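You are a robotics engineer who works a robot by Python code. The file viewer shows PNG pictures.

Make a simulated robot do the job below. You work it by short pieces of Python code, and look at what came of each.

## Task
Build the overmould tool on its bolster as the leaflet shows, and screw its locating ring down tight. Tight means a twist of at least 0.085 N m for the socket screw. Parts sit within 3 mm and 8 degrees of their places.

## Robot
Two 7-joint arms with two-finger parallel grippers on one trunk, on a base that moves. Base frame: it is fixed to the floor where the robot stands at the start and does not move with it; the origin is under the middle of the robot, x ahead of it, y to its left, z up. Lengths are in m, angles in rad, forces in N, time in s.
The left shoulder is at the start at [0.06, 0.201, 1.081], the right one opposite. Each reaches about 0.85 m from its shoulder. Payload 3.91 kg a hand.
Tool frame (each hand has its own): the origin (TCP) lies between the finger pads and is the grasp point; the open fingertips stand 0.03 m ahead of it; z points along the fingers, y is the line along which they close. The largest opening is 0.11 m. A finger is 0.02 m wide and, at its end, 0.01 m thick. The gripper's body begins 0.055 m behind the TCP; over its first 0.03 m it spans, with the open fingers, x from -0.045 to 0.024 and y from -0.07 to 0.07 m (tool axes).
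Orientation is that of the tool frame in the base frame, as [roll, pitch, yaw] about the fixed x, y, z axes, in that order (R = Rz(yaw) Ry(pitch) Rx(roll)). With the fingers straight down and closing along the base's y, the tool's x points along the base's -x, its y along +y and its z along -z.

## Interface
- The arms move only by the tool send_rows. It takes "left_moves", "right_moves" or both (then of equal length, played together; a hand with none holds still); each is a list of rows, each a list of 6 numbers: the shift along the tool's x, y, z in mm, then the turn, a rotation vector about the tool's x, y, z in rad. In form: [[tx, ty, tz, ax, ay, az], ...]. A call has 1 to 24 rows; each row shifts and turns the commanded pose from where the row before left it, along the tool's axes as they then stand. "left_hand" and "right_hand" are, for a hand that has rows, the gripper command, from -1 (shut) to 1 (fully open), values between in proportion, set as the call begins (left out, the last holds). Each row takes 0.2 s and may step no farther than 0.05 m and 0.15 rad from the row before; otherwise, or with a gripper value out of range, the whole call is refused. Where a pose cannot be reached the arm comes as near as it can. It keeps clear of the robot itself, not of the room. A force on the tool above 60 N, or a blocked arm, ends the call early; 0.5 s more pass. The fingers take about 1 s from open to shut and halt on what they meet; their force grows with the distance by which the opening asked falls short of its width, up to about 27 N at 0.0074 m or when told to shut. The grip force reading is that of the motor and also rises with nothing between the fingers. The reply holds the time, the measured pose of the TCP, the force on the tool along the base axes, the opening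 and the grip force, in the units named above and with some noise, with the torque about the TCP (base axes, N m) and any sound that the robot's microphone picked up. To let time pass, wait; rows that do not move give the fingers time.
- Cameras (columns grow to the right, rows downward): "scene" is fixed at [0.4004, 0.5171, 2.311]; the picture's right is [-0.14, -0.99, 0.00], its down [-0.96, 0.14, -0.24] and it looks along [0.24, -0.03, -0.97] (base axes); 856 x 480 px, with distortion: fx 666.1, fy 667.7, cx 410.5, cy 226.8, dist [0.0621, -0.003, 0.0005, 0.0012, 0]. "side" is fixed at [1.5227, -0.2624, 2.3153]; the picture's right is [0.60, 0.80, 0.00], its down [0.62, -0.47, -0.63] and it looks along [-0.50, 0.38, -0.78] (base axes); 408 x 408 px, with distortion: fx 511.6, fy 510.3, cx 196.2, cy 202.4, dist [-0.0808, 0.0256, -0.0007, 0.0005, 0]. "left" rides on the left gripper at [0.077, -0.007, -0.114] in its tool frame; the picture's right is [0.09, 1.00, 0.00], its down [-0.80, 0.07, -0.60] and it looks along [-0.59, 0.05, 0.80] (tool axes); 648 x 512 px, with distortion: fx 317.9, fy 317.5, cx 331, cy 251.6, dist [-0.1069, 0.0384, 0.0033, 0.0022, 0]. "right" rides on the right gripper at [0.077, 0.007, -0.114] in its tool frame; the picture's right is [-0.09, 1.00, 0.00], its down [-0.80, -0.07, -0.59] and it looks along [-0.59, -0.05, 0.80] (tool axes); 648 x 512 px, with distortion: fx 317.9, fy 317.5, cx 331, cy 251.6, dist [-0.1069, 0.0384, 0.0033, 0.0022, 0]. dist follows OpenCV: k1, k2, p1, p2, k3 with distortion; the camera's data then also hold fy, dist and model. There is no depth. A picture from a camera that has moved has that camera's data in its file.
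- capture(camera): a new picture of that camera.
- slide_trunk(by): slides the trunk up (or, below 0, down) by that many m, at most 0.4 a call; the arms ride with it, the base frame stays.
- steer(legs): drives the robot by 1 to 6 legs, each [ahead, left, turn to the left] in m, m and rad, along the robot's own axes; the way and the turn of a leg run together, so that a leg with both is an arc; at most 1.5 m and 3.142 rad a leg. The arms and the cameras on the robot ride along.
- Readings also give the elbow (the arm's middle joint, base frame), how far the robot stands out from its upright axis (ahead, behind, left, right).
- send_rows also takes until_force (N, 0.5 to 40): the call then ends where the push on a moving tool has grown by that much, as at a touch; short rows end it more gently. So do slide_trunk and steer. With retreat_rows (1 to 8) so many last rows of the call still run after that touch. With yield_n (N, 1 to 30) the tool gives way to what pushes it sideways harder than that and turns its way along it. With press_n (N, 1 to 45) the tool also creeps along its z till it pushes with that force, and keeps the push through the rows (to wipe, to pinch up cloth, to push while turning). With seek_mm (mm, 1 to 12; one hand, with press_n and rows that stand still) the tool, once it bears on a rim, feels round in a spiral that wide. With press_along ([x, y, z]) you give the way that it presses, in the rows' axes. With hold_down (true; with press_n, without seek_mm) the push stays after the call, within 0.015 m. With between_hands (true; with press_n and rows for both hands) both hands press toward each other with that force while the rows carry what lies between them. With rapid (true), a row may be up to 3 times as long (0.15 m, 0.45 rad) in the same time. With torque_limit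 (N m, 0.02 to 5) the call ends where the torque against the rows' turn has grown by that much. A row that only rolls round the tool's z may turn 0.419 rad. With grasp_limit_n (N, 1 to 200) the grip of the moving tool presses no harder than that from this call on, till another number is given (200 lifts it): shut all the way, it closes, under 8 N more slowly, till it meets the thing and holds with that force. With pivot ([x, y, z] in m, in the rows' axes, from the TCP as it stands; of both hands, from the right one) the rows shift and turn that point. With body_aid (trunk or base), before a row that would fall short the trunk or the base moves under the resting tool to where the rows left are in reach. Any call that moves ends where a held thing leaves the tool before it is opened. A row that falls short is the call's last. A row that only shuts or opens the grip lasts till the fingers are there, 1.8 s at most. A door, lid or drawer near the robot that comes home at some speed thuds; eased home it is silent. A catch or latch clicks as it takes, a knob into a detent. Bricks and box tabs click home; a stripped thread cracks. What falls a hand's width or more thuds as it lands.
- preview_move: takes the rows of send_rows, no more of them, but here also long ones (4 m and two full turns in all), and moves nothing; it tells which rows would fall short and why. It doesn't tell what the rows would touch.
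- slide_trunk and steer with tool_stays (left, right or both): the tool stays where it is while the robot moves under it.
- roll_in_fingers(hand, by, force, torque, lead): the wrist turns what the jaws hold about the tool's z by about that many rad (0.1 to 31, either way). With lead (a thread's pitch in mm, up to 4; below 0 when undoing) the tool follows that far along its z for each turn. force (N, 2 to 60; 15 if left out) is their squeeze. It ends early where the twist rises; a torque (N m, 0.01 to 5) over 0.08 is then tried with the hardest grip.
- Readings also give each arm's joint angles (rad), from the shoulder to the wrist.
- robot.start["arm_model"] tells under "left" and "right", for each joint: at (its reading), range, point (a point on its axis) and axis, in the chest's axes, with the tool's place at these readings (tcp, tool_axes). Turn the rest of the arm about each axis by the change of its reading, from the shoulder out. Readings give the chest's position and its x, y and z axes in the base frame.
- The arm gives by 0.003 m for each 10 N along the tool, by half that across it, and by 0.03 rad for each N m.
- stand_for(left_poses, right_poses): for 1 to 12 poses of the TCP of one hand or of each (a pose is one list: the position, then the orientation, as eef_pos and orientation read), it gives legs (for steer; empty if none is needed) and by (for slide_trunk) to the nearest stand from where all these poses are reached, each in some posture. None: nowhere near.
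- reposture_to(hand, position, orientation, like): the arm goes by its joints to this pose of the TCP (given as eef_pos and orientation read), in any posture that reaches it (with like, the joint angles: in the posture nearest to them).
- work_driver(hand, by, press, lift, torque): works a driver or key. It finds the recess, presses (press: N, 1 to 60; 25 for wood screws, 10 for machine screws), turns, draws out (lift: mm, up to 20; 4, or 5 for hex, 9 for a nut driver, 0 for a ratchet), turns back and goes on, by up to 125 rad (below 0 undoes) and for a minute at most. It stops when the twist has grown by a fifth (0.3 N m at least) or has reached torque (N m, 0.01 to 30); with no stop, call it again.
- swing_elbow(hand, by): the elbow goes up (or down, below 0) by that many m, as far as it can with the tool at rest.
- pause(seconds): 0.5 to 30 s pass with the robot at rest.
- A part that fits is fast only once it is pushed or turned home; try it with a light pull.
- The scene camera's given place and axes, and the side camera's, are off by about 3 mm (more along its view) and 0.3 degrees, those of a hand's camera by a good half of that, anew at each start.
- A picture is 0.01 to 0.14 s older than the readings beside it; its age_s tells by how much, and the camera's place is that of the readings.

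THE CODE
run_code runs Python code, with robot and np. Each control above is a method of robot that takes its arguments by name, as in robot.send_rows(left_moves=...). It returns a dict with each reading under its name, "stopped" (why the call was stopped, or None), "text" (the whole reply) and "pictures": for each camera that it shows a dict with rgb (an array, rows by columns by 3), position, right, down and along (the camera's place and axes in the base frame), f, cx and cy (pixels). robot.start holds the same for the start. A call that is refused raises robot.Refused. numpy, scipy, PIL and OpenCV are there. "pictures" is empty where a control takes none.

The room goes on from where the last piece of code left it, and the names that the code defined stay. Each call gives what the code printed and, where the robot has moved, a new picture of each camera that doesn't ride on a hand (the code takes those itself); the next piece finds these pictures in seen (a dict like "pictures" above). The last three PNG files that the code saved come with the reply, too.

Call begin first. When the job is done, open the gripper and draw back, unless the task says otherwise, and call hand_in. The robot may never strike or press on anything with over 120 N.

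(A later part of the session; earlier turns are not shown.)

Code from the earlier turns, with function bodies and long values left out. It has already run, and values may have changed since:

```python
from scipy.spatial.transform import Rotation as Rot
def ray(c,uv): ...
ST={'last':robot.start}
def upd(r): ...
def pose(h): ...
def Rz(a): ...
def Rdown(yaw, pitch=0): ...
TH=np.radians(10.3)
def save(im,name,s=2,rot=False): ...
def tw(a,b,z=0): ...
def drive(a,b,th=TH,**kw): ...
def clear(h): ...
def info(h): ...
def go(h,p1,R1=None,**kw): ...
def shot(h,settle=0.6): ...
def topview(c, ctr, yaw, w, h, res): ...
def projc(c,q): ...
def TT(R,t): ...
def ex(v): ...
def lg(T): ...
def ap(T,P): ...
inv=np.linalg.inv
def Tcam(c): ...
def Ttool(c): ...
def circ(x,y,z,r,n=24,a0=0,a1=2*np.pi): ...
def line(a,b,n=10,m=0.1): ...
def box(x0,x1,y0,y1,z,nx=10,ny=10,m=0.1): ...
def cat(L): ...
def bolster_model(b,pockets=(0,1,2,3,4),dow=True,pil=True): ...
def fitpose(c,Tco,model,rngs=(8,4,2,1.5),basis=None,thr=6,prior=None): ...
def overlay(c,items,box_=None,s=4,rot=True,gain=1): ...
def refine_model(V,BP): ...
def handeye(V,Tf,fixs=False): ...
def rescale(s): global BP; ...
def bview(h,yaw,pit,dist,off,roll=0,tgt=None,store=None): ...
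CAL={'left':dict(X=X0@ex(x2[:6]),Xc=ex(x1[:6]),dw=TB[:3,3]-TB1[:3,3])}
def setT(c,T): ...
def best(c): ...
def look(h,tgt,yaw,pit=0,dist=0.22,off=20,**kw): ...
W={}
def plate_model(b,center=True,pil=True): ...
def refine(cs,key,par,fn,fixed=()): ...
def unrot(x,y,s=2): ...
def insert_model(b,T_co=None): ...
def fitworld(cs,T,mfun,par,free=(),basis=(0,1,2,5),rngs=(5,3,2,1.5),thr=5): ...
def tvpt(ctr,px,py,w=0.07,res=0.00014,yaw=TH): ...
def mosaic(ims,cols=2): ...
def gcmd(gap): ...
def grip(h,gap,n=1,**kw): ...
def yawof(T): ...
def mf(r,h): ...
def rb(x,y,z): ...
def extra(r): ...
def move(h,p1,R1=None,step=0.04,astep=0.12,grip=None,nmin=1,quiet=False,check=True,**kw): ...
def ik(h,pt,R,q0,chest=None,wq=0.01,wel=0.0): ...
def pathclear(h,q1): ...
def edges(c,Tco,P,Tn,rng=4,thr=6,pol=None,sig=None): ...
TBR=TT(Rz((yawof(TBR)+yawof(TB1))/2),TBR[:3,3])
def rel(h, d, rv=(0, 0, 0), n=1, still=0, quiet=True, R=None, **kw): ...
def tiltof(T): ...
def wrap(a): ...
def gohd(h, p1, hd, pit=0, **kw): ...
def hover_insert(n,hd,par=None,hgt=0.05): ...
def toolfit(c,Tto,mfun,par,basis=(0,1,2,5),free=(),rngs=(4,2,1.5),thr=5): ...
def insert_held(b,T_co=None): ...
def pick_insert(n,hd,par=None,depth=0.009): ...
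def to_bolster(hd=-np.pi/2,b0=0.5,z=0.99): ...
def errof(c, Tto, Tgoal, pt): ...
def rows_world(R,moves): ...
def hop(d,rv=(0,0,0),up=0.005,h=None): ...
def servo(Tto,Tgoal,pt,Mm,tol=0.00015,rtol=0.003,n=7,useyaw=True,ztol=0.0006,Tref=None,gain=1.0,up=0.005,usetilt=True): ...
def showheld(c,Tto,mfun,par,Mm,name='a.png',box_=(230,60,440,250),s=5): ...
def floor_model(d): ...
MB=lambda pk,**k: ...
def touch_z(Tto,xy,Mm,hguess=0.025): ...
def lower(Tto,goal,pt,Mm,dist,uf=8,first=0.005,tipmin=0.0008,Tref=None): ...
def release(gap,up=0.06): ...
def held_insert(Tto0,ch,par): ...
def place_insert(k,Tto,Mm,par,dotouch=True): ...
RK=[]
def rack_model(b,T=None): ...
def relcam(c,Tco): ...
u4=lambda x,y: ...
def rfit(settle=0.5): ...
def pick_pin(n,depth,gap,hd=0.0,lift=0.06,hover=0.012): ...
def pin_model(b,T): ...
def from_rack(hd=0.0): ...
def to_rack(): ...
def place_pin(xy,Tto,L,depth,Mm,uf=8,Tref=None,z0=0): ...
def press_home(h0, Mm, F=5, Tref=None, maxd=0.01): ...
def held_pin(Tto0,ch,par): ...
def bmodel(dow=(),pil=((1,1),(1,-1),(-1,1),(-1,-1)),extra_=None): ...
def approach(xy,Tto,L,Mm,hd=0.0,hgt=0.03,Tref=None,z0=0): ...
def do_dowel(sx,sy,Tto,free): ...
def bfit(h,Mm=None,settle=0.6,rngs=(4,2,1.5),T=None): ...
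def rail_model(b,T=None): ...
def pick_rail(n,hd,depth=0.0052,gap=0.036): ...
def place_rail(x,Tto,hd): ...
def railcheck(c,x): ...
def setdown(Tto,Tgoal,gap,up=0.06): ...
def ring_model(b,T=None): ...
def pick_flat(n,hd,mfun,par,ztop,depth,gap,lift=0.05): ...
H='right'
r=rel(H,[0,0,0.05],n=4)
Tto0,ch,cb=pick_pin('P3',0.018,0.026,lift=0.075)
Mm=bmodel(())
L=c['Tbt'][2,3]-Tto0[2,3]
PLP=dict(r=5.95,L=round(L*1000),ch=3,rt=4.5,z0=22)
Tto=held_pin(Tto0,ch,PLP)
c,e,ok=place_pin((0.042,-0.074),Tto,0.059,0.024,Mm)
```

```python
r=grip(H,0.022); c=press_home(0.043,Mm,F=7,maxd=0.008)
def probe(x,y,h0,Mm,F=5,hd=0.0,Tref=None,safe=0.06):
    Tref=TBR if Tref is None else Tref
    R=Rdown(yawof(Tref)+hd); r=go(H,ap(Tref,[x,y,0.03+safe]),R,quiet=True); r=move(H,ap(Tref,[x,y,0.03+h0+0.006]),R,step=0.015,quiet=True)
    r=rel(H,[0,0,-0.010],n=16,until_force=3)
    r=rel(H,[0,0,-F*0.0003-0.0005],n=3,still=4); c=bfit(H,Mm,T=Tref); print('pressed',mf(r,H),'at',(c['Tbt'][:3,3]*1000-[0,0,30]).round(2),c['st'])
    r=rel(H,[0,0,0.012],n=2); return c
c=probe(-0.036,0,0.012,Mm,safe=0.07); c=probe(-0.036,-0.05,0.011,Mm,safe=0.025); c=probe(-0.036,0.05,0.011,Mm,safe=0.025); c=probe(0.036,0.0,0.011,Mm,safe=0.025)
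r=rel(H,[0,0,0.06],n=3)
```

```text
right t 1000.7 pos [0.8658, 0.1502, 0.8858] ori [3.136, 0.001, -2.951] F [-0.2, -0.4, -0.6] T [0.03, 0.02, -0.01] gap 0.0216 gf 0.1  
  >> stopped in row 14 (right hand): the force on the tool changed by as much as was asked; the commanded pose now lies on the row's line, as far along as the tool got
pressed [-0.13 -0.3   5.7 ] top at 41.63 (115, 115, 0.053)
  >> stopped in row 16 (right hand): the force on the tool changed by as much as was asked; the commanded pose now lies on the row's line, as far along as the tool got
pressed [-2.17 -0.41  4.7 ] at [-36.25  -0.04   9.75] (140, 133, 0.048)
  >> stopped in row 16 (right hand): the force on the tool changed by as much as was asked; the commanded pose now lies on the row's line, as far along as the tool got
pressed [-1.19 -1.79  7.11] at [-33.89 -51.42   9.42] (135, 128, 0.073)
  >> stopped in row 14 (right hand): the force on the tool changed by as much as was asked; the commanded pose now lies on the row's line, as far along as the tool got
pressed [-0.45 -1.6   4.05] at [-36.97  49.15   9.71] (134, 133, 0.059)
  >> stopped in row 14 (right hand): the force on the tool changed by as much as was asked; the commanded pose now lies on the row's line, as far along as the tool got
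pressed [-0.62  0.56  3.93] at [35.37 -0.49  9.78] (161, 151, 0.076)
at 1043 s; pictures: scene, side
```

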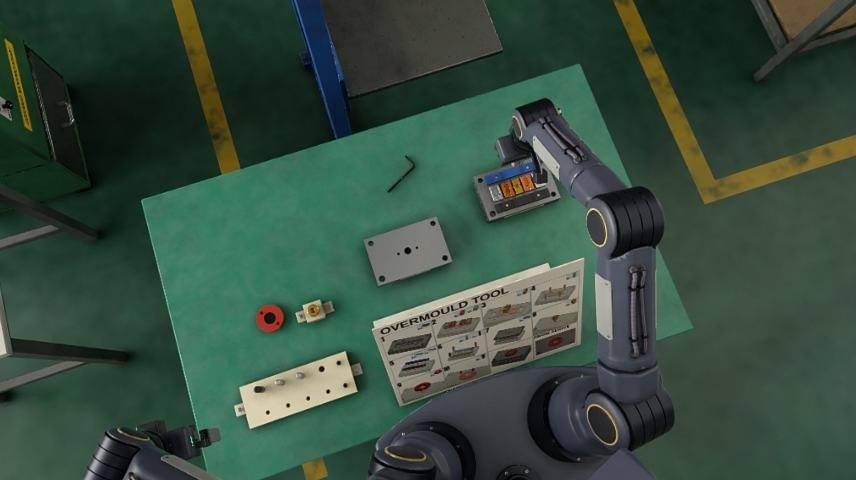

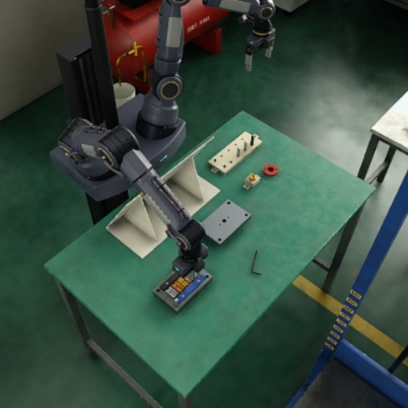

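```python
PLP['L']=58.5
def do_pillar(n,sx,sy,free,par,gap=0.026):
    to_rack()
    Tto0,ch,cb=pick_pin(n,0.018,gap,lift=0.075)
    Tto=held_pin(Tto0,ch,par); L=par['L']/1000
    assert np.abs(ap(Tto,[0,0,-L])[:2]-Tto0[:2,3]).max()<0.0015
    Mm=bmodel((),free); xy=(sx*0.042,sy*0.074)
    from_rack(); approach(xy,Tto,L,Mm,hgt=0.055)
    c,e,ok=place_pin(xy,Tto,L,0.017,Mm)
    showheld(c,Tto,pin_model,par,Mm,box_=(230,60,440,250),s=4)
    if e[2]>-0.016: raise Exception('not in')
    r=grip(H,gap-0.004); c=press_home(0.043,Mm,F=6,maxd=0.006)
do_pillar('P2',1,1,[(-1,1),(-1,-1)],PLP)
```

```text
base [-0.148   0.7238] hd -0.0038 stop None t 1046.9 trunk [-0.584, 0.006]
base [-0.2526  0.7207] hd 0.0012 stop None t 1051.2 trunk [-0.584, 0.006]
(110, 106, 0.055) [-0.85  0.88 22.87] [ 0.0032 -0.0055 -0.0009]
(110, 108, 0.055) [-0.73 -0.63 22.78] [ 0.0033 -0.0055 -0.0009]
(110, 110, 0.054) [ 0.34  0.41 22.44] [ 0.0042 -0.0055 -0.0009]
at [ 1.08  0.37 -0.25]
right t 1060.9 pos [0.4603, 0.7517, 0.8729] ori [3.14, 0.006, -2.96] F [0.3, -1.6, 0.2] T [0.02, 0.02, -0.01] gap 0.0106 gf 27.0  
F [ 0.32 -0.79  0.41] pin top in tool [ 0.78 -0.59 11.91]
right t 1065.3 pos [0.4616, 0.7512, 0.9636] ori [3.14, 0.004, -2.96] F [-0.7, -0.3, 0.0] T [0.0, 0.04, -0.01] gap 0.0106 gf 27.0  
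fit [ 0.0009 -0.0002  0.0119 -0.    ] yaw(t) 169.7 {} n 37 good 35 med 0.19
top [ 0.8935 -0.2136 11.9112] bottom [ 1.234  -0.2136 70.4102]
base [-0.1464  0.7184] hd -0.0018 stop None t 1069.5 trunk [-0.584, 0.006]
base [-0.1498  0.4982] hd 0.0002 stop None t 1074.0 trunk [-0.584, 0.006]
right q [-0.346, 0.873, -0.243, 1.365, -0.188, 0.991, 0.295] elbow(t) [0.1551 0.3003 1.3741] tcp(t) [0.4058 0.3785 0.9981] trunk 0.006 clear [0.18  0.176 0.106]
approach (149, 148, 0.065) [ 2.1 -2.3 47. ]
0 (150, 149, 0.053) e mm [-1.82  3.11  6.65] rot [0.0031 0.0028 0.    ]
1 (133, 131, 0.071) e mm [ 0.34 -0.2   0.45] rot [0.0035 0.0032 0.    ]
2 (134, 133, 0.068) e mm [ 0.16 -0.56 -0.84] rot [0.0032 0.0031 0.    ]
3 (137, 136, 0.063) e mm [-0.18 -1.08  0.35] rot [0.0043 0.0031 0.    ]
4 (131, 129, 0.06) e mm [0.9  0.44 0.1 ] rot [0.0037 0.0029 0.    ]
5 (136, 135, 0.06) e mm [-0.2  -0.61  0.03] rot [0.0044 0.0031 0.    ]
6 (136, 135, 0.063) e mm [-0.04  0.38 -0.57] rot [0.0034 0.0025 0.    ]
7 (134, 133, 0.072) e mm [-0.39  0.21 -0.23] rot [0.0034 0.0025 0.    ]
first [ 0.26 -0.11 -0.57] [-0.56  0.09 -4.9 ] [0.004  0.0036 0.    ]
second [-1.82 -0.85  6.04] [ -0.23   0.09 -17.12] [ 0.0038  0.0057 -0.0003] tip 24.8
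right t 1101.2 pos [0.8419, 0.2958, 0.8847] ori [3.138, -0.001, -2.958] F [-0.3, 0.8, 0.1] T [-0.01, 0.01, 0.02] gap 0.0218 gf 0.0  
  >> stopped in row 11 (right hand): the force on the tool changed by as much as was asked; the commanded pose now lies on the row's line, as far along as the tool got
pressed [-0.02 -0.1   5.32] top at 42.0 (138, 134, 0.063)
at 1109 s; pictures: scene, side, b.png, a.png
```

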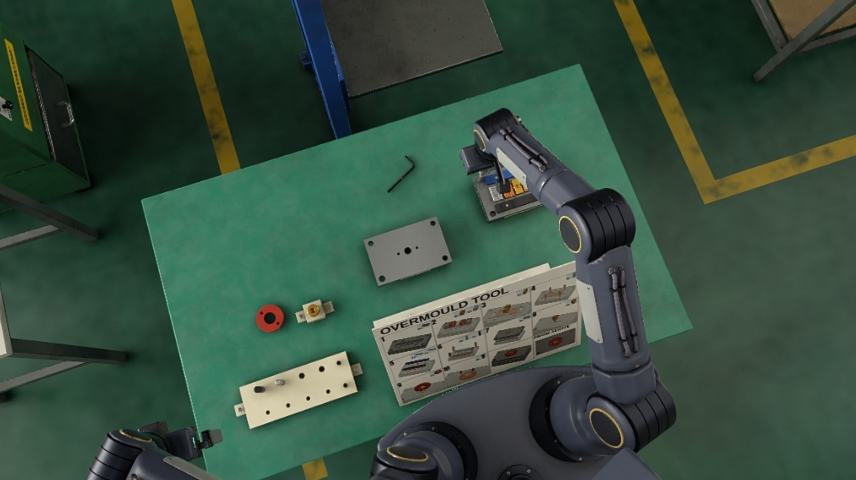

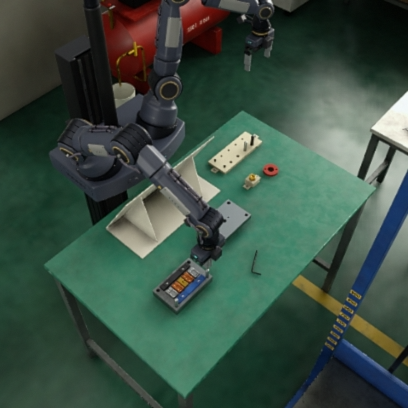

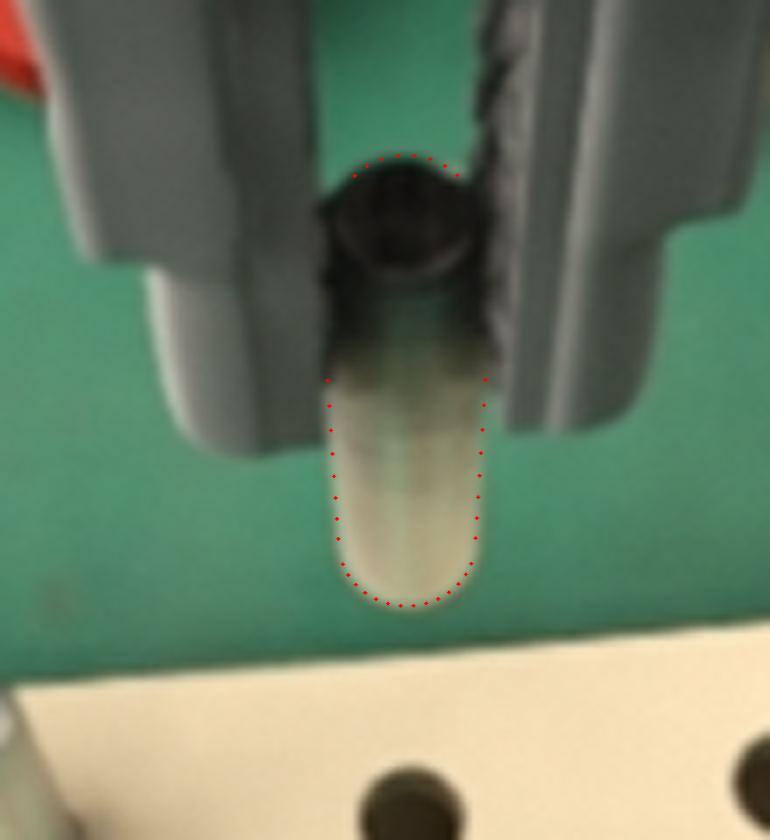

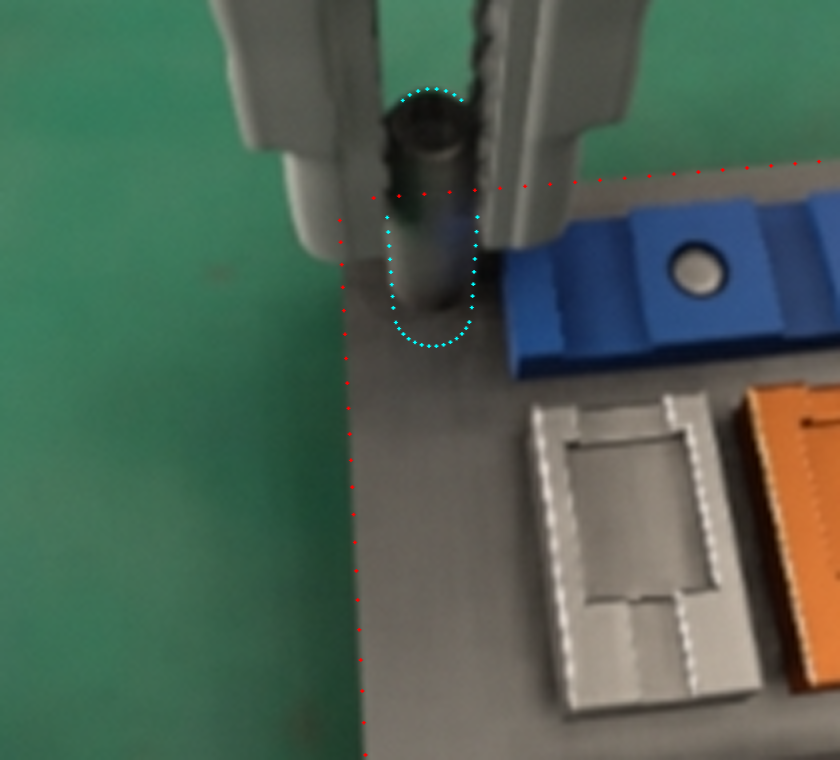

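```python
do_pillar('P1',-1,-1,[(-1,1)],PLP)
```

```text
base [-0.1446  0.7113] hd 0.0022 stop None t 1112.3 trunk [-0.584, 0.006]
base [-0.2546  0.722 ] hd -0.0008 stop None t 1116.8 trunk [-0.584, 0.006]
(113, 110, 0.054) [-0.28  1.51 21.89] [ 0.0009 -0.0017  0.0014]
(112, 110, 0.05) [ 0.55  0.63 23.24] [ 0.0007 -0.0012  0.0013]
(114, 110, 0.054) [ 0.12 -0.03 22.53] [ 0.0015 -0.0014  0.0014]
at [-0.87  0.38 -0.63]
right t 1126.3 pos [0.452, 0.795, 0.8726] ori [-3.14, 0.001, -2.957] F [0.5, 0.0, 0.9] T [-0.04, 0.05, 0.03] gap 0.0109 gf 27.0  
F [0.26 0.14 0.06] pin top in tool [-0.31 -0.35 11.62]
right t 1130.8 pos [0.4515, 0.7954, 0.9613] ori [-3.14, 0.0, -2.957] F [1.0, -1.0, -0.3] T [-0.02, 0.02, 0.03] gap 0.0109 gf 27.2  
fit [-0.0001 -0.      0.0116 -0.    ] yaw(t) 169.7 {} n 37 good 35 med 0.11
top [-0.1421 -0.0317 11.6243] bottom [-0.0561 -0.0317 70.1242]
base [-0.1485  0.7248] hd -0.0008 stop None t 1134.9 trunk [-0.584, 0.006]
base [-0.1495  0.5044] hd 0.0062 stop None t 1140.0 trunk [-0.584, 0.006]
right q [-0.321, 0.878, -0.234, 1.337, -0.19, 1.005, 0.267] elbow(t) [0.1588 0.3038 1.3701] tcp(t) [0.4132 0.3789 0.9977] trunk 0.006 clear [0.179 0.179 0.113]
approach (123, 113, 0.044) [-1.4  0.9 47.6]
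0 (160, 118, 0.1) e mm [-0.32  0.21  6.65] rot [-0.0014  0.0048  0.    ]
1 (115, 104, 0.064) e mm [-0.66 -0.24  0.2 ] rot [-0.0009  0.0049  0.    ]
2 (112, 104, 0.051) e mm [-0.27  0.14 -0.47] rot [-0.0009  0.005   0.    ]
first [ 0.31 -0.35 -0.46] [-0.34  0.1  -5.58] [-0.0014  0.0039  0.0008]
second [0.16 0.08 4.32] [ -0.47  -0.11 -17.61] [-0.0007  0.0041  0.0007] tip 24.01
right t 1157.9 pos [0.7842, 0.134, 0.8846] ori [-3.141, -0.001, -2.954] F [-0.2, -0.1, 0.5] T [-0.04, -0.03, 0.05] gap 0.0216 gf 0.0  
  >> stopped in row 13 (right hand): the force on the tool changed by as much as was asked; the commanded pose now lies on the row's line, as far along as the tool got
pressed [-0.44 -0.26  6.04] top at 41.79 (112, 102, 0.062)
at 1166 s; pictures: scene, side, b.png, a.png
```

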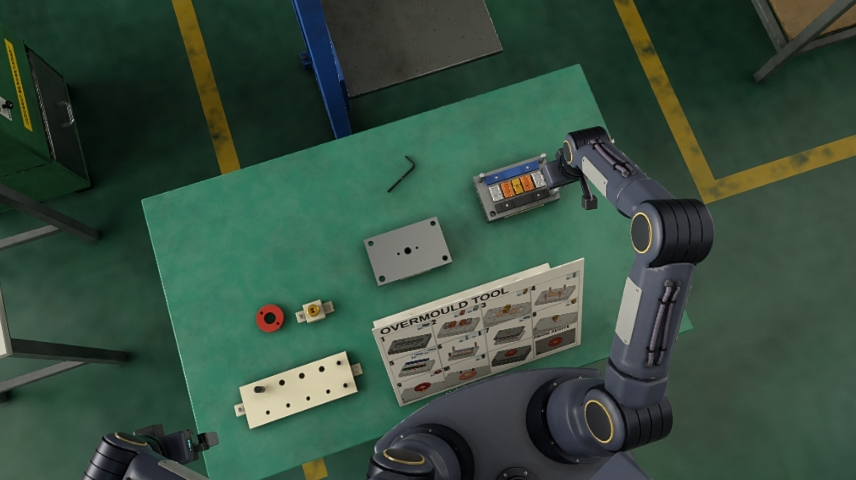

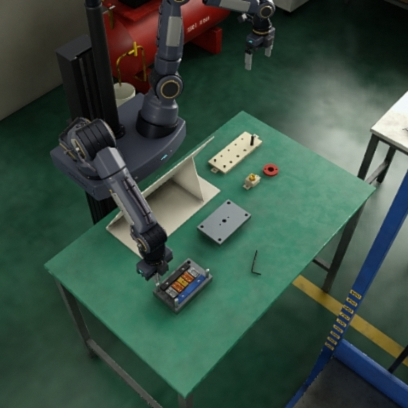

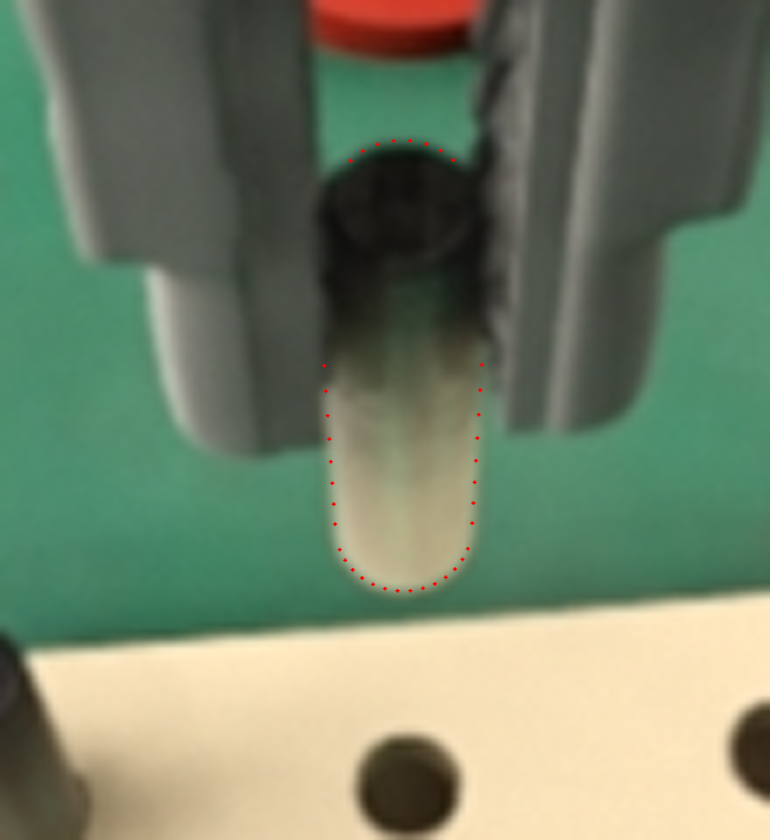

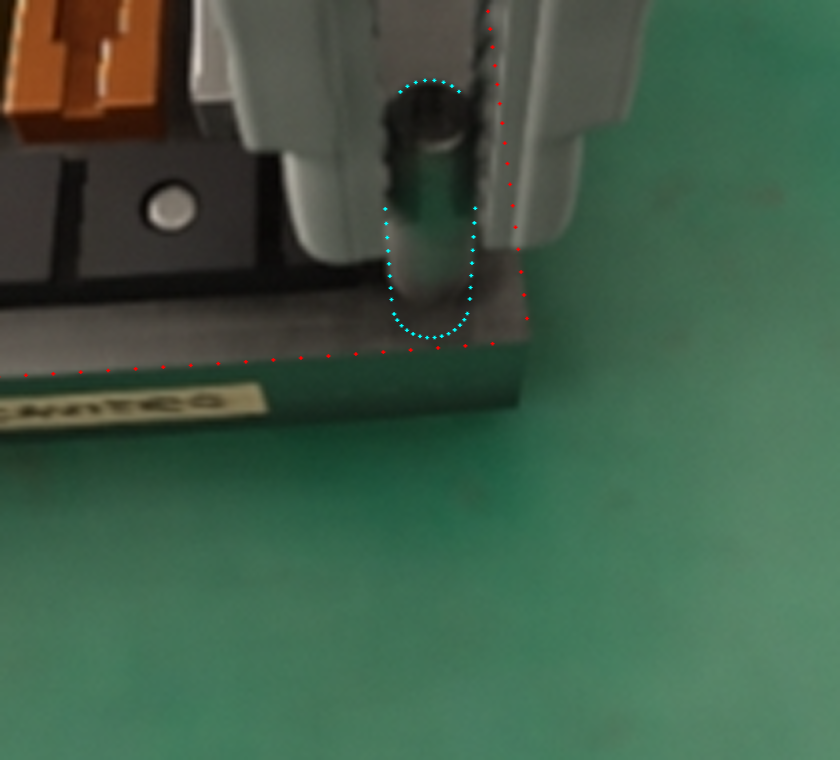

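```python
PLB=dict(r=6.95,L=58.5,ch=3,rt=5.5,z0=22)
to_rack()
Tto0,ch,cb=pick_pin('P0',0.018,0.028,lift=0.075)
Tto=held_pin(Tto0,ch,PLB); L=0.0585
assert np.abs(ap(Tto,[0,0,-L])[:2]-Tto0[:2,3]).max()<0.0015
Mm=bmodel((),[]); xy=(-0.042,0.074)
from_rack(); approach(xy,Tto,L,Mm,hd=np.pi/2,hgt=0.055)
c,e,ok=place_pin(xy,Tto,L,0.017,Mm)
showheld(c,Tto,pin_model,PLB,Mm,box_=(200,20,560,280),s=3)
```

```text
base [-0.152   0.7159] hd 0.0052 stop None t 1170.1 trunk [-0.584, 0.006]
base [-0.2455  0.7237] hd 0.0052 stop None t 1174.6 trunk [-0.584, 0.006]
(112, 111, 0.083) [-0.35  1.31 22.73] [ 0.0015 -0.0066  0.0049]
(112, 110, 0.096) [-0.65  0.44 24.02] [ 0.0025 -0.0071  0.005 ]
(113, 112, 0.077) [ 0.27 -0.12 24.38] [ 0.0024 -0.0055  0.005 ]
at [ 0.33 -0.23  0.18]
right t 1184.5 pos [0.445, 0.8381, 0.8736] ori [3.141, 0.006, -2.953] F [0.7, -0.2, 0.8] T [0.01, -0.01, 0.01] gap 0.013 gf 26.5  
F [ 0.   -0.38 -0.01] pin top in tool [ 0.02 -0.08 12.35]
right t 1189.0 pos [0.4456, 0.8384, 0.9612] ori [3.139, 0.006, -2.953] F [-0.5, 0.0, -1.0] T [0.0, -0.03, -0.02] gap 0.013 gf 27.4  
fit [ 0.0002  0.0002  0.0124 -0.    ] yaw(t) 169.7 {} n 38 good 31 med 0.17
top [ 0.2035  0.1944 12.3527] bottom [ 0.6396  0.1944 70.851 ]
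base [-0.1536  0.7144] hd 0.0022 stop None t 1193.9 trunk [-0.584, 0.006]
base [-0.1483  0.5002] hd 0.0102 stop None t 1198.3 trunk [-0.584, 0.006]
right q [-0.333, 0.888, -0.232, 1.326, -0.192, 1.009, 0.29] elbow(t) [0.1603 0.3075 1.3658] tcp(t) [0.4156 0.387  0.9983] trunk 0.006 clear [0.176 0.18  0.116]
approach (82, 81, 0.052) [-0.2 -0.2 47.6]
0 (77, 76, 0.045) e mm [ 0.15 -0.86  7.11] rot [-0.0085 -0.0015  0.    ]
1 (72, 70, 0.067) e mm [-0.54  0.36 -0.47] rot [-0.0001 -0.0054  0.    ]
2 (72, 70, 0.053) e mm [-0.4  -0.51 -0.24] rot [-0.0008 -0.0054  0.    ]
3 (70, 70, 0.048) e mm [ 0.32  0.15 -0.68] rot [-0.0007 -0.005   0.    ]
4 (72, 70, 0.073) e mm [-0.03 -0.66 -0.18] rot [-0.0016 -0.0039  0.    ]
5 (70, 70, 0.06) e mm [ 0.48 -0.27 -0.66] rot [ 0.0002 -0.0047  0.    ]
6 (75, 70, 0.06) e mm [0.19 0.76 0.02] rot [-0.     -0.0055  0.    ]
7 (71, 69, 0.056) e mm [-0.19 -0.25  0.34] rot [ 0.0001 -0.0048  0.    ]
first [-0.43 -1.05 -0.59] [-0.13 -0.3  -5.07] [-0.0019 -0.0032  0.    ]
  >> stopped in row 15 (right hand): the force on the tool changed by as much as was asked; the commanded pose now lies on the row's line, as far along as the tool got
second [-1.55 -0.02 -0.72] [ -0.1   -0.24 -17.4 ] [-0.0004  0.0063 -0.0006] tip 24.95
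at 1228 s; pictures: scene, side, b.png, a.png
```

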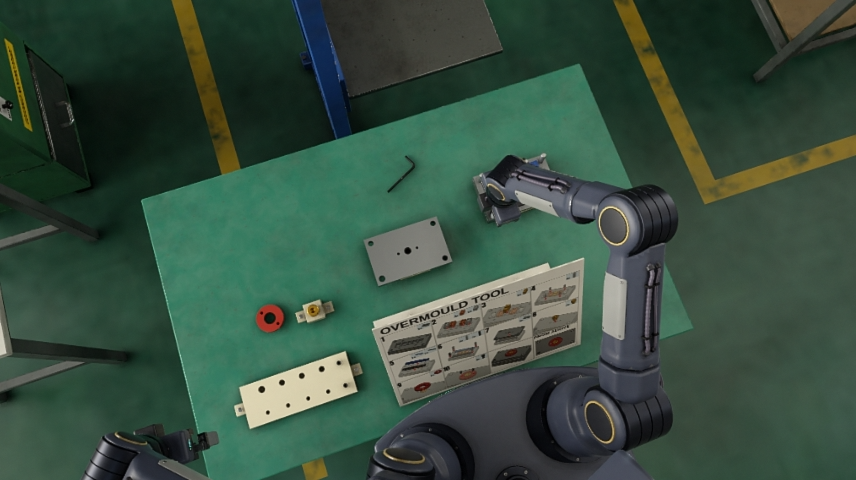

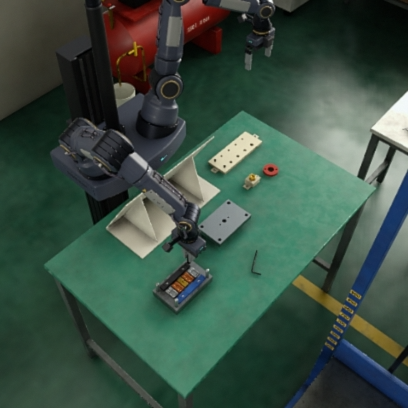

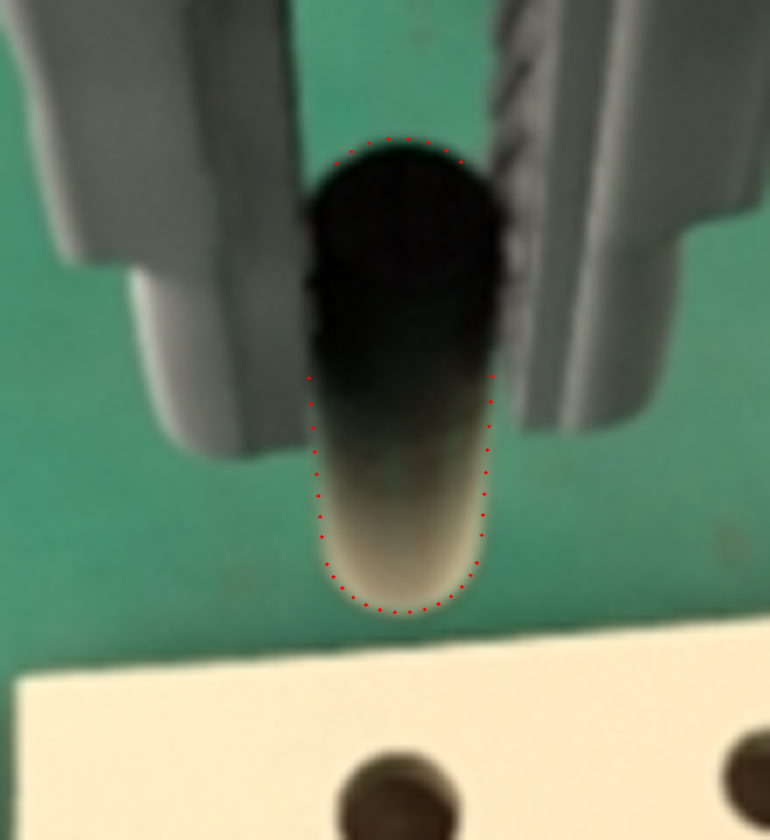

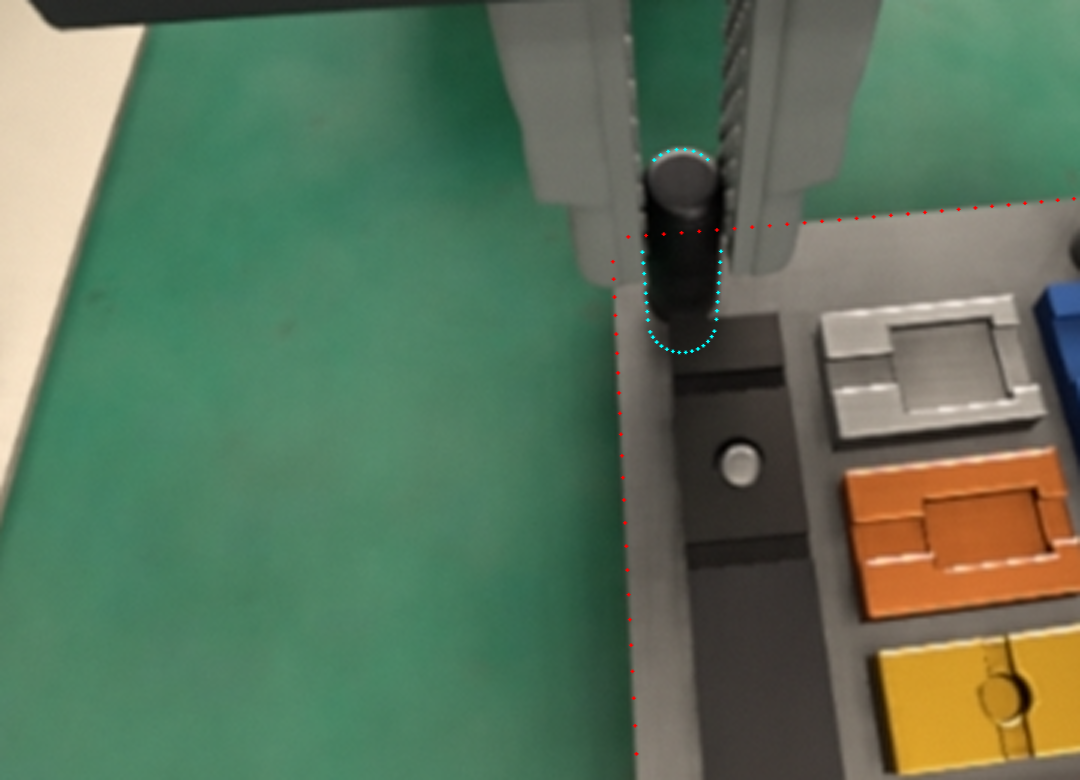

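```python
r=grip(H,0.024); c=press_home(0.043,Mm,F=6,maxd=0.006)
r=rel(H,[0,0,0.03],n=2); r=grip(H,0.11)
c=look(H,TBR[:3,3],0,0.15,0.27,20); c['Tcb'],st=fitpose(c,inv(c['T'])@TBR,Mm,rngs=(4,2,1.5),basis=[0,1,2,5]); print(st,lg(c['T']@c['Tcb']),lg(TBR))
save(c['rgb'][50:260,180:470][::-1,::-1],'a.png',4)
c1=W['plate'][1]; cc=relcam(c1,c1['Tcp'])
for uv in [(459,929),(829,964)]:
    v=ray(cc,[unrot(*uv)])[0]; o=cc['position']; print(o+v*(0.087-o[1])/v[1])
save(W['sprue'][0]['rgb'][240:300,290:450][::-1,::-1],'b.png',7)
save(RK[0]['rgb'][300:410,0:110][::-1,::-1],'c.png',7)
```

```text
right t 1228.5 pos [0.7591, 0.2812, 0.8844] ori [3.135, 0.006, -1.389] F [0.3, 0.1, 0.0] T [0.0, 0.01, -0.01] gap 0.0238 gf 0.0  
  >> stopped in row 15 (right hand): the force on the tool changed by as much as was asked; the commanded pose now lies on the row's line, as far along as the tool got
pressed [-0.86 -0.96  6.34] top at 41.77 (72, 71, 0.052)
right t 1240.1 pos [0.7601, 0.2789, 0.9602] ori [3.141, 0.01, -1.39] F [1.1, -0.5, -0.2] T [0.0, 0.05, -0.03] gap 0.11 gf 0.1  
err [-1.2  1.6  0. ] q [-0.14, 0.689, -0.305, 1.693, -0.248, 0.611, 0.086] [0.196 0.123 0.05 ]
(109, 105, 0.073) [ 0.8127  0.2152  0.8298 -0.     -0.      0.1827] [0.8126 0.2152 0.8301 0.     0.     0.1834]
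[ 0.0545  0.087  -0.0197]
[-0.056   0.087  -0.0195]
at 1244 s; pictures: scene, side, a.png, b.png, c.png
```

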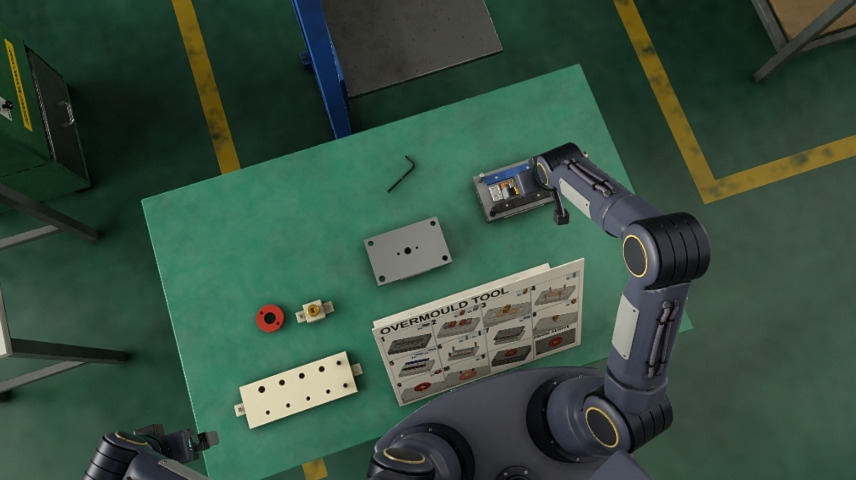

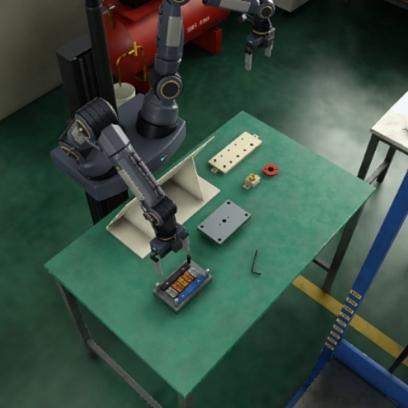

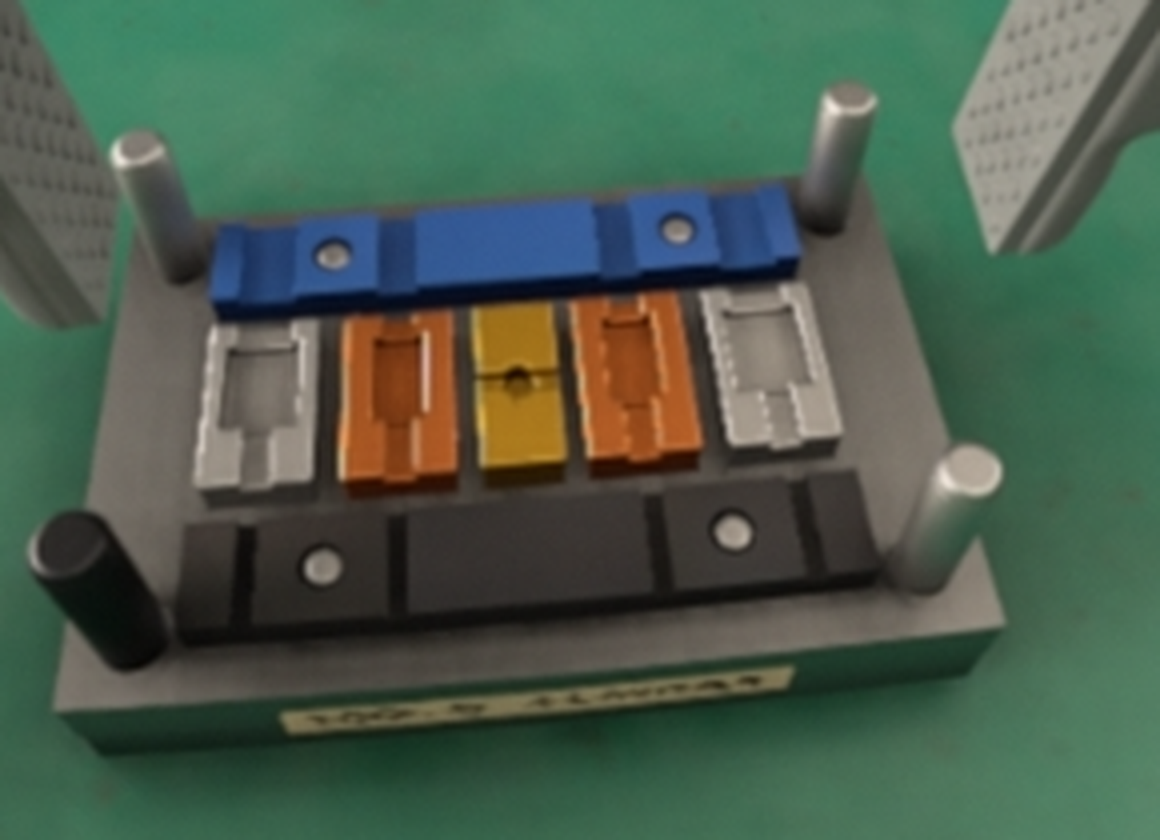

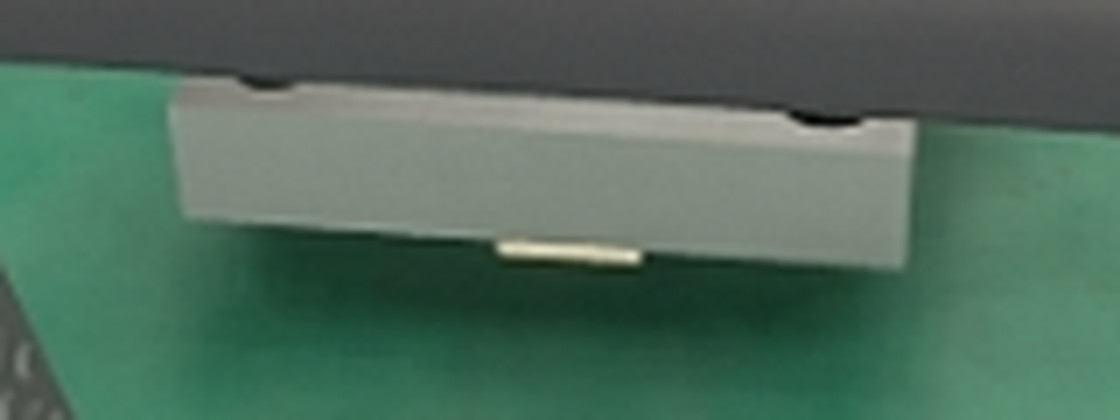

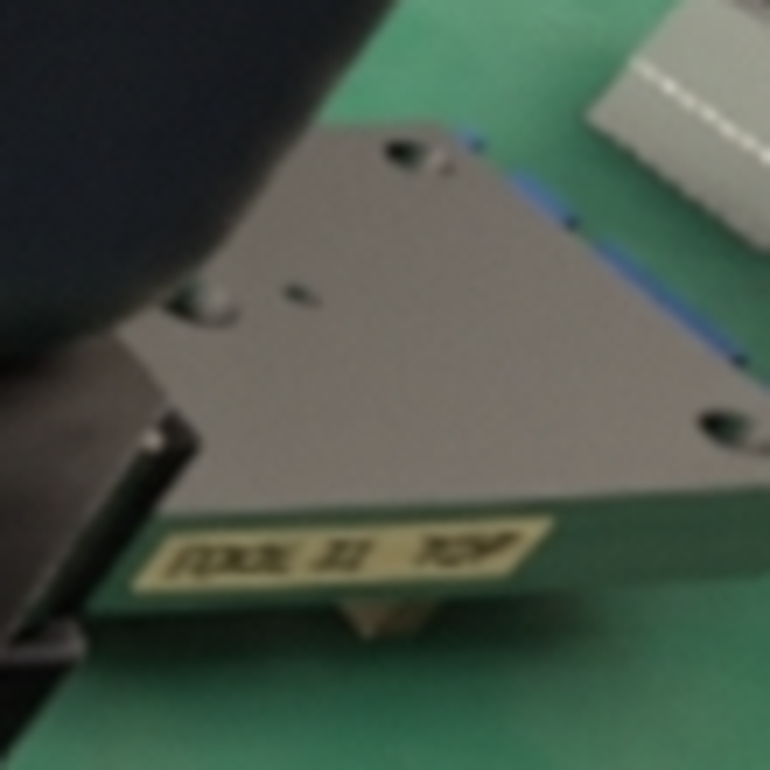

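```python
TP=TT(Rz(0.1847),[0.6987,0.4844,0.8377])
PIT=0.2
def endpose(h,T,gapy=0.0,dz=0.0,delta=0.006):
    s=1 if h=='left' else -1; R=Rdown(yawof(T)-s*np.pi/2,PIT)
    return ap(T,[0,s*(0.087+gapy),-0.020+dz])-R@[-0.010,0,0.03-delta],R
r=gohd(H,tw(0.40,0.30,1.02),0.8); r=drive(-0.15,0.42)
pr,Rr=endpose('right',TP,0.02,0.12); pl,Rl=endpose('left',TP,0.02,0.12)
r=go('right',pr,Rr,grip=gcmd(0.022)); info('right')
r=go('left',tw(0.30,0.85,1.12),Rdown(TH-0.8),grip=gcmd(0.022)); r=go('left',pl,Rl); info('left')
PP=dict(hx=55,hy=87,px=42,py=74,pr=6.27,pr2=7.3,cr=8.12,sy=22,sr=3.0); MP=plate_model(PP)
def pfit(h,T,settle=0.5,Mm=None,basis=[0,1,2,5],rngs=(5,3,1.5)):
    c=best(shot(h,settle)); c['Tcp'],c['stp']=fitpose(c,inv(c['T'])@T,Mm or MP,rngs=rngs,basis=basis); return c
cl=pfit('left',TP); cr=pfit('right',TP)
for c in (cl,cr): print(c['stp'],lg(c['T']@c['Tcp']))
save(mosaic([overlay(c,[(c['Tcp'],MP[0])],(150,0,520,300),s=2) for c in (cl,cr)]),'a.png',1)
```

```text
base [-0.1529  0.4207] hd -0.0018 stop None t 1247.2 trunk [-0.584, 0.006]
right t 1249.1 pos [0.7198, 0.3648, 0.9601] ori [-3.141, 0.202, -1.383] F [-0.8, 0.0, 0.2] T [-0.01, 0.0, 0.03] gap 0.0215 gf 0.1  
right q [-0.225, 0.929, 0.202, 1.546, -0.435, 0.778, -0.906] elbow(t) [0.1727 0.2045 1.3505] tcp(t) [0.3448 0.425  0.9601] trunk 0.006 clear [0.17  0.12  0.066]
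left t 1251.0 pos [0.5994, 0.7761, 1.1206] ori [3.141, -0.007, 2.518] F [-0.7, 0.1, -0.1] T [0.02, 0.0, 0.01] gap 0.022 gf 0.0  
left t 1252.9 pos [0.6789, 0.6004, 0.9587] ori [3.138, 0.198, 1.756] F [0.4, -0.9, 0.2] T [0.0, 0.01, 0.0] gap 0.022 gf 0.0  
left q [0.527, 0.74, 0.524, 1.649, -0.648, 0.904, -1.262] elbow(t) [0.1097 0.8132 1.3335] tcp(t) [0.3467 0.6641 0.9587] trunk 0.006 clear [0.19  0.123 0.066]
(204, 184, 0.075) [ 0.6981  0.4837  0.8365  0.     -0.      0.1833]
(169, 158, 0.069) [ 0.6976  0.485   0.8384 -0.     -0.      0.1861]
at 1254 s; pictures: scene, side, a.png
```

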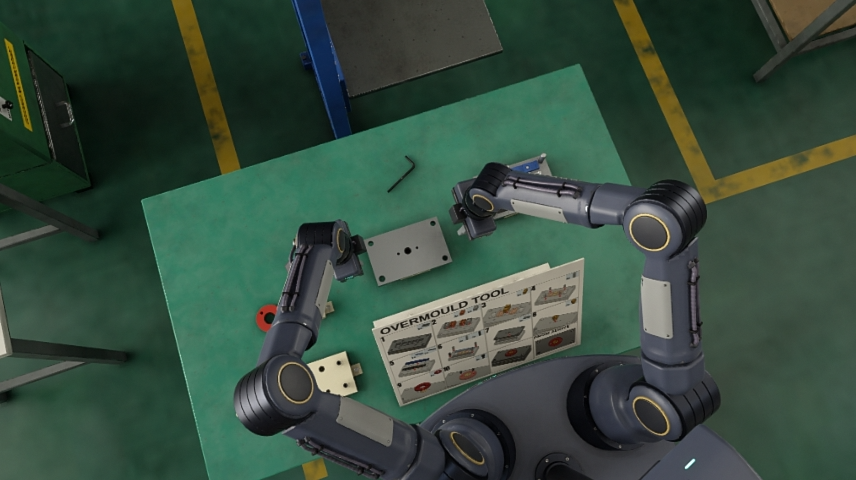

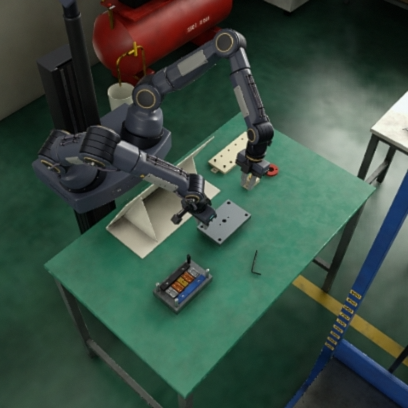

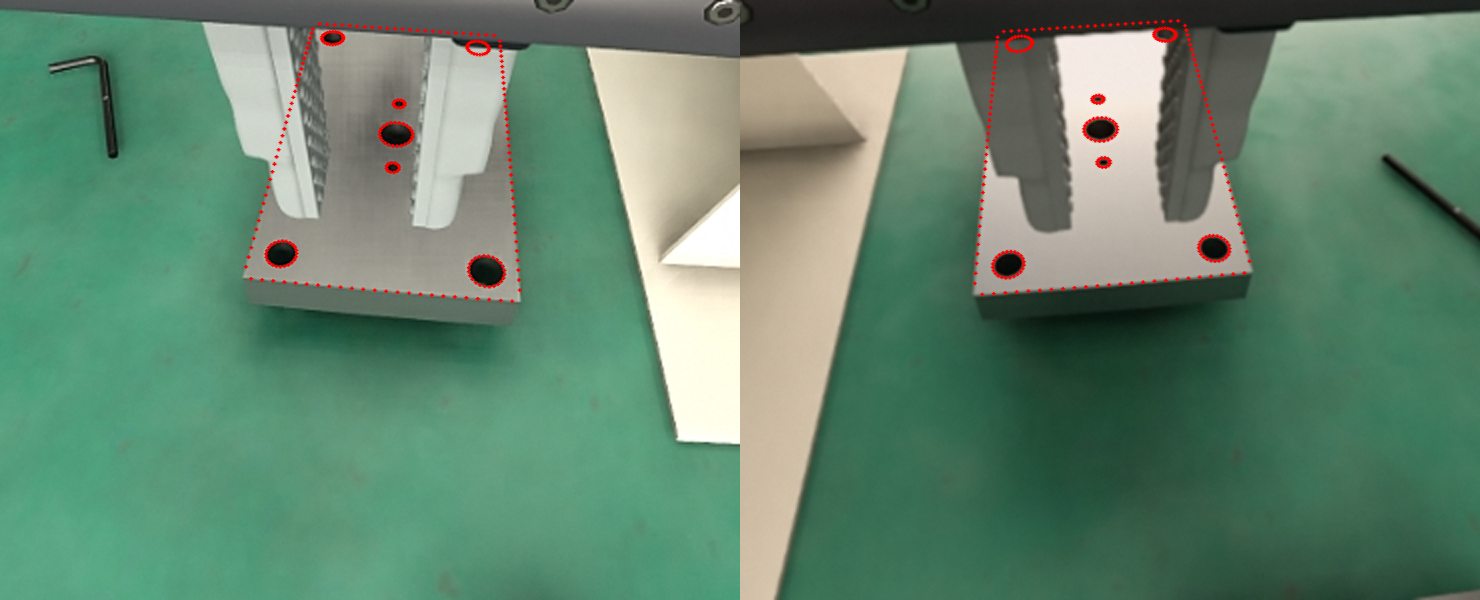

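```python
def both(dl,dr,n=1,still=0,rvl=(0,0,0),rvr=(0,0,0),check=False,**kw):
    a={}
    for h,d,rv in (('left',dl,rvl),('right',dr,rvr)):
        a[h+'_moves']=rows_world(pose(h)[1],[(np.array(d,float)/n,np.array(rv,float)/n)]*n)+[[0]*6]*still
    if check:
        t=robot.preview_move(**a)['text']
        if not t.startswith('every row is in reach'): raise Exception('preview: '+t)
    r=upd(robot.send_rows(**a,**kw)); extra(r); return r
def forces(r=None):
    r=r or ST['last']; Rb=TBR[:3,:3].T
    print('FL',(Rb@mf(r,'left')).round(1),'FR',(Rb@mf(r,'right')).round(1),'TL',(Rb@r['left_ft_torque']).round(2),'TR',(Rb@r['right_ft_torque']).round(2))
TP=TT(Rz(0.1847),[0.6982,0.4843,0.8378])
for h in ('left','right'):
    pt,R=endpose(h,TP,0.008,0.0); r=go(h,pt+[0,0,0.03],R,step=0.02,quiet=True); r=move(h,pt,R,step=0.005,until_force=4)
for it in range(2):
    ds=[]
    for h in ('left','right'):
        c=pfit(h,TP); Tpt=inv(c['Tcp'])@inv(CAL[h]['X']); want,R=endpose(h,np.eye(4),0.003); d=want-Tpt[:3,3]; ds.append(TP[:3,:3]@d); print(h,c['stp'],d*1000,Rot.from_matrix(Tpt[:3,:3]@R.T).as_rotvec())
        if h=='left': cl=c
        else: cr=c
    if it==0: both(ds[0],ds[1],n=3)
info('left');info('right')
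dv=TBR[:3,3]-TP[:3,3]
a={h+'_moves':rows_world(pose(h)[1],[([0,0,0.087],np.zeros(3)),(np.r_[dv[:2],0],np.zeros(3)),([0,0,-0.066],np.zeros(3))]) for h in ('left','right')}
print(robot.preview_move(**a)['text'])
save(mosaic([overlay(c,[(c['Tcp'],MP[0])],(170,40,500,280),s=2) for c in (cl,cr)]),'a.png',1.2)
```

```text
left t 1256.9 pos [0.6766, 0.5903, 0.8399] ori [3.139, 0.199, 1.757] F [0.2, -0.6, 0.2] T [-0.04, 0.04, -0.03] gap 0.022 gf 0.0  
right t 1260.0 pos [0.718, 0.3744, 0.8382] ori [3.134, 0.201, -1.387] F [-0.8, -0.5, 0.4] T [-0.04, 0.02, 0.01] gap 0.0215 gf 0.1  
left (36, 29, 0.16) [ 1.8084 -4.2258 -1.0246] [ 0.0007 -0.003   0.0038]
right (34, 29, 0.081) [0.1599 6.5766 0.2918] [-0.0008  0.0066  0.0042]
left (44, 38, 0.09) [-0.3395  0.5011 -0.0568] [-0.0002 -0.0023  0.0044]
right (47, 43, 0.052) [0.1753 0.5722 0.544 ] [-0.0002  0.0062  0.0037]
left q [0.506, 1.002, 0.4, 1.623, -0.822, 0.675, -1.164] elbow(t) [0.1639 0.8122 1.2667] tcp(t) [0.3465 0.6494 0.8405] trunk 0.006 clear [0.146 0.069 0.11 ]
right q [-0.223, 1.206, 0.126, 1.471, -0.497, 0.571, -0.874] elbow(t) [0.218  0.2412 1.2784] tcp(t) [0.3453 0.4421 0.8399] trunk 0.006 clear [0.117 0.068 0.11 ]
every row is in reach
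at 1263 s; pictures: scene, side, a.png
```

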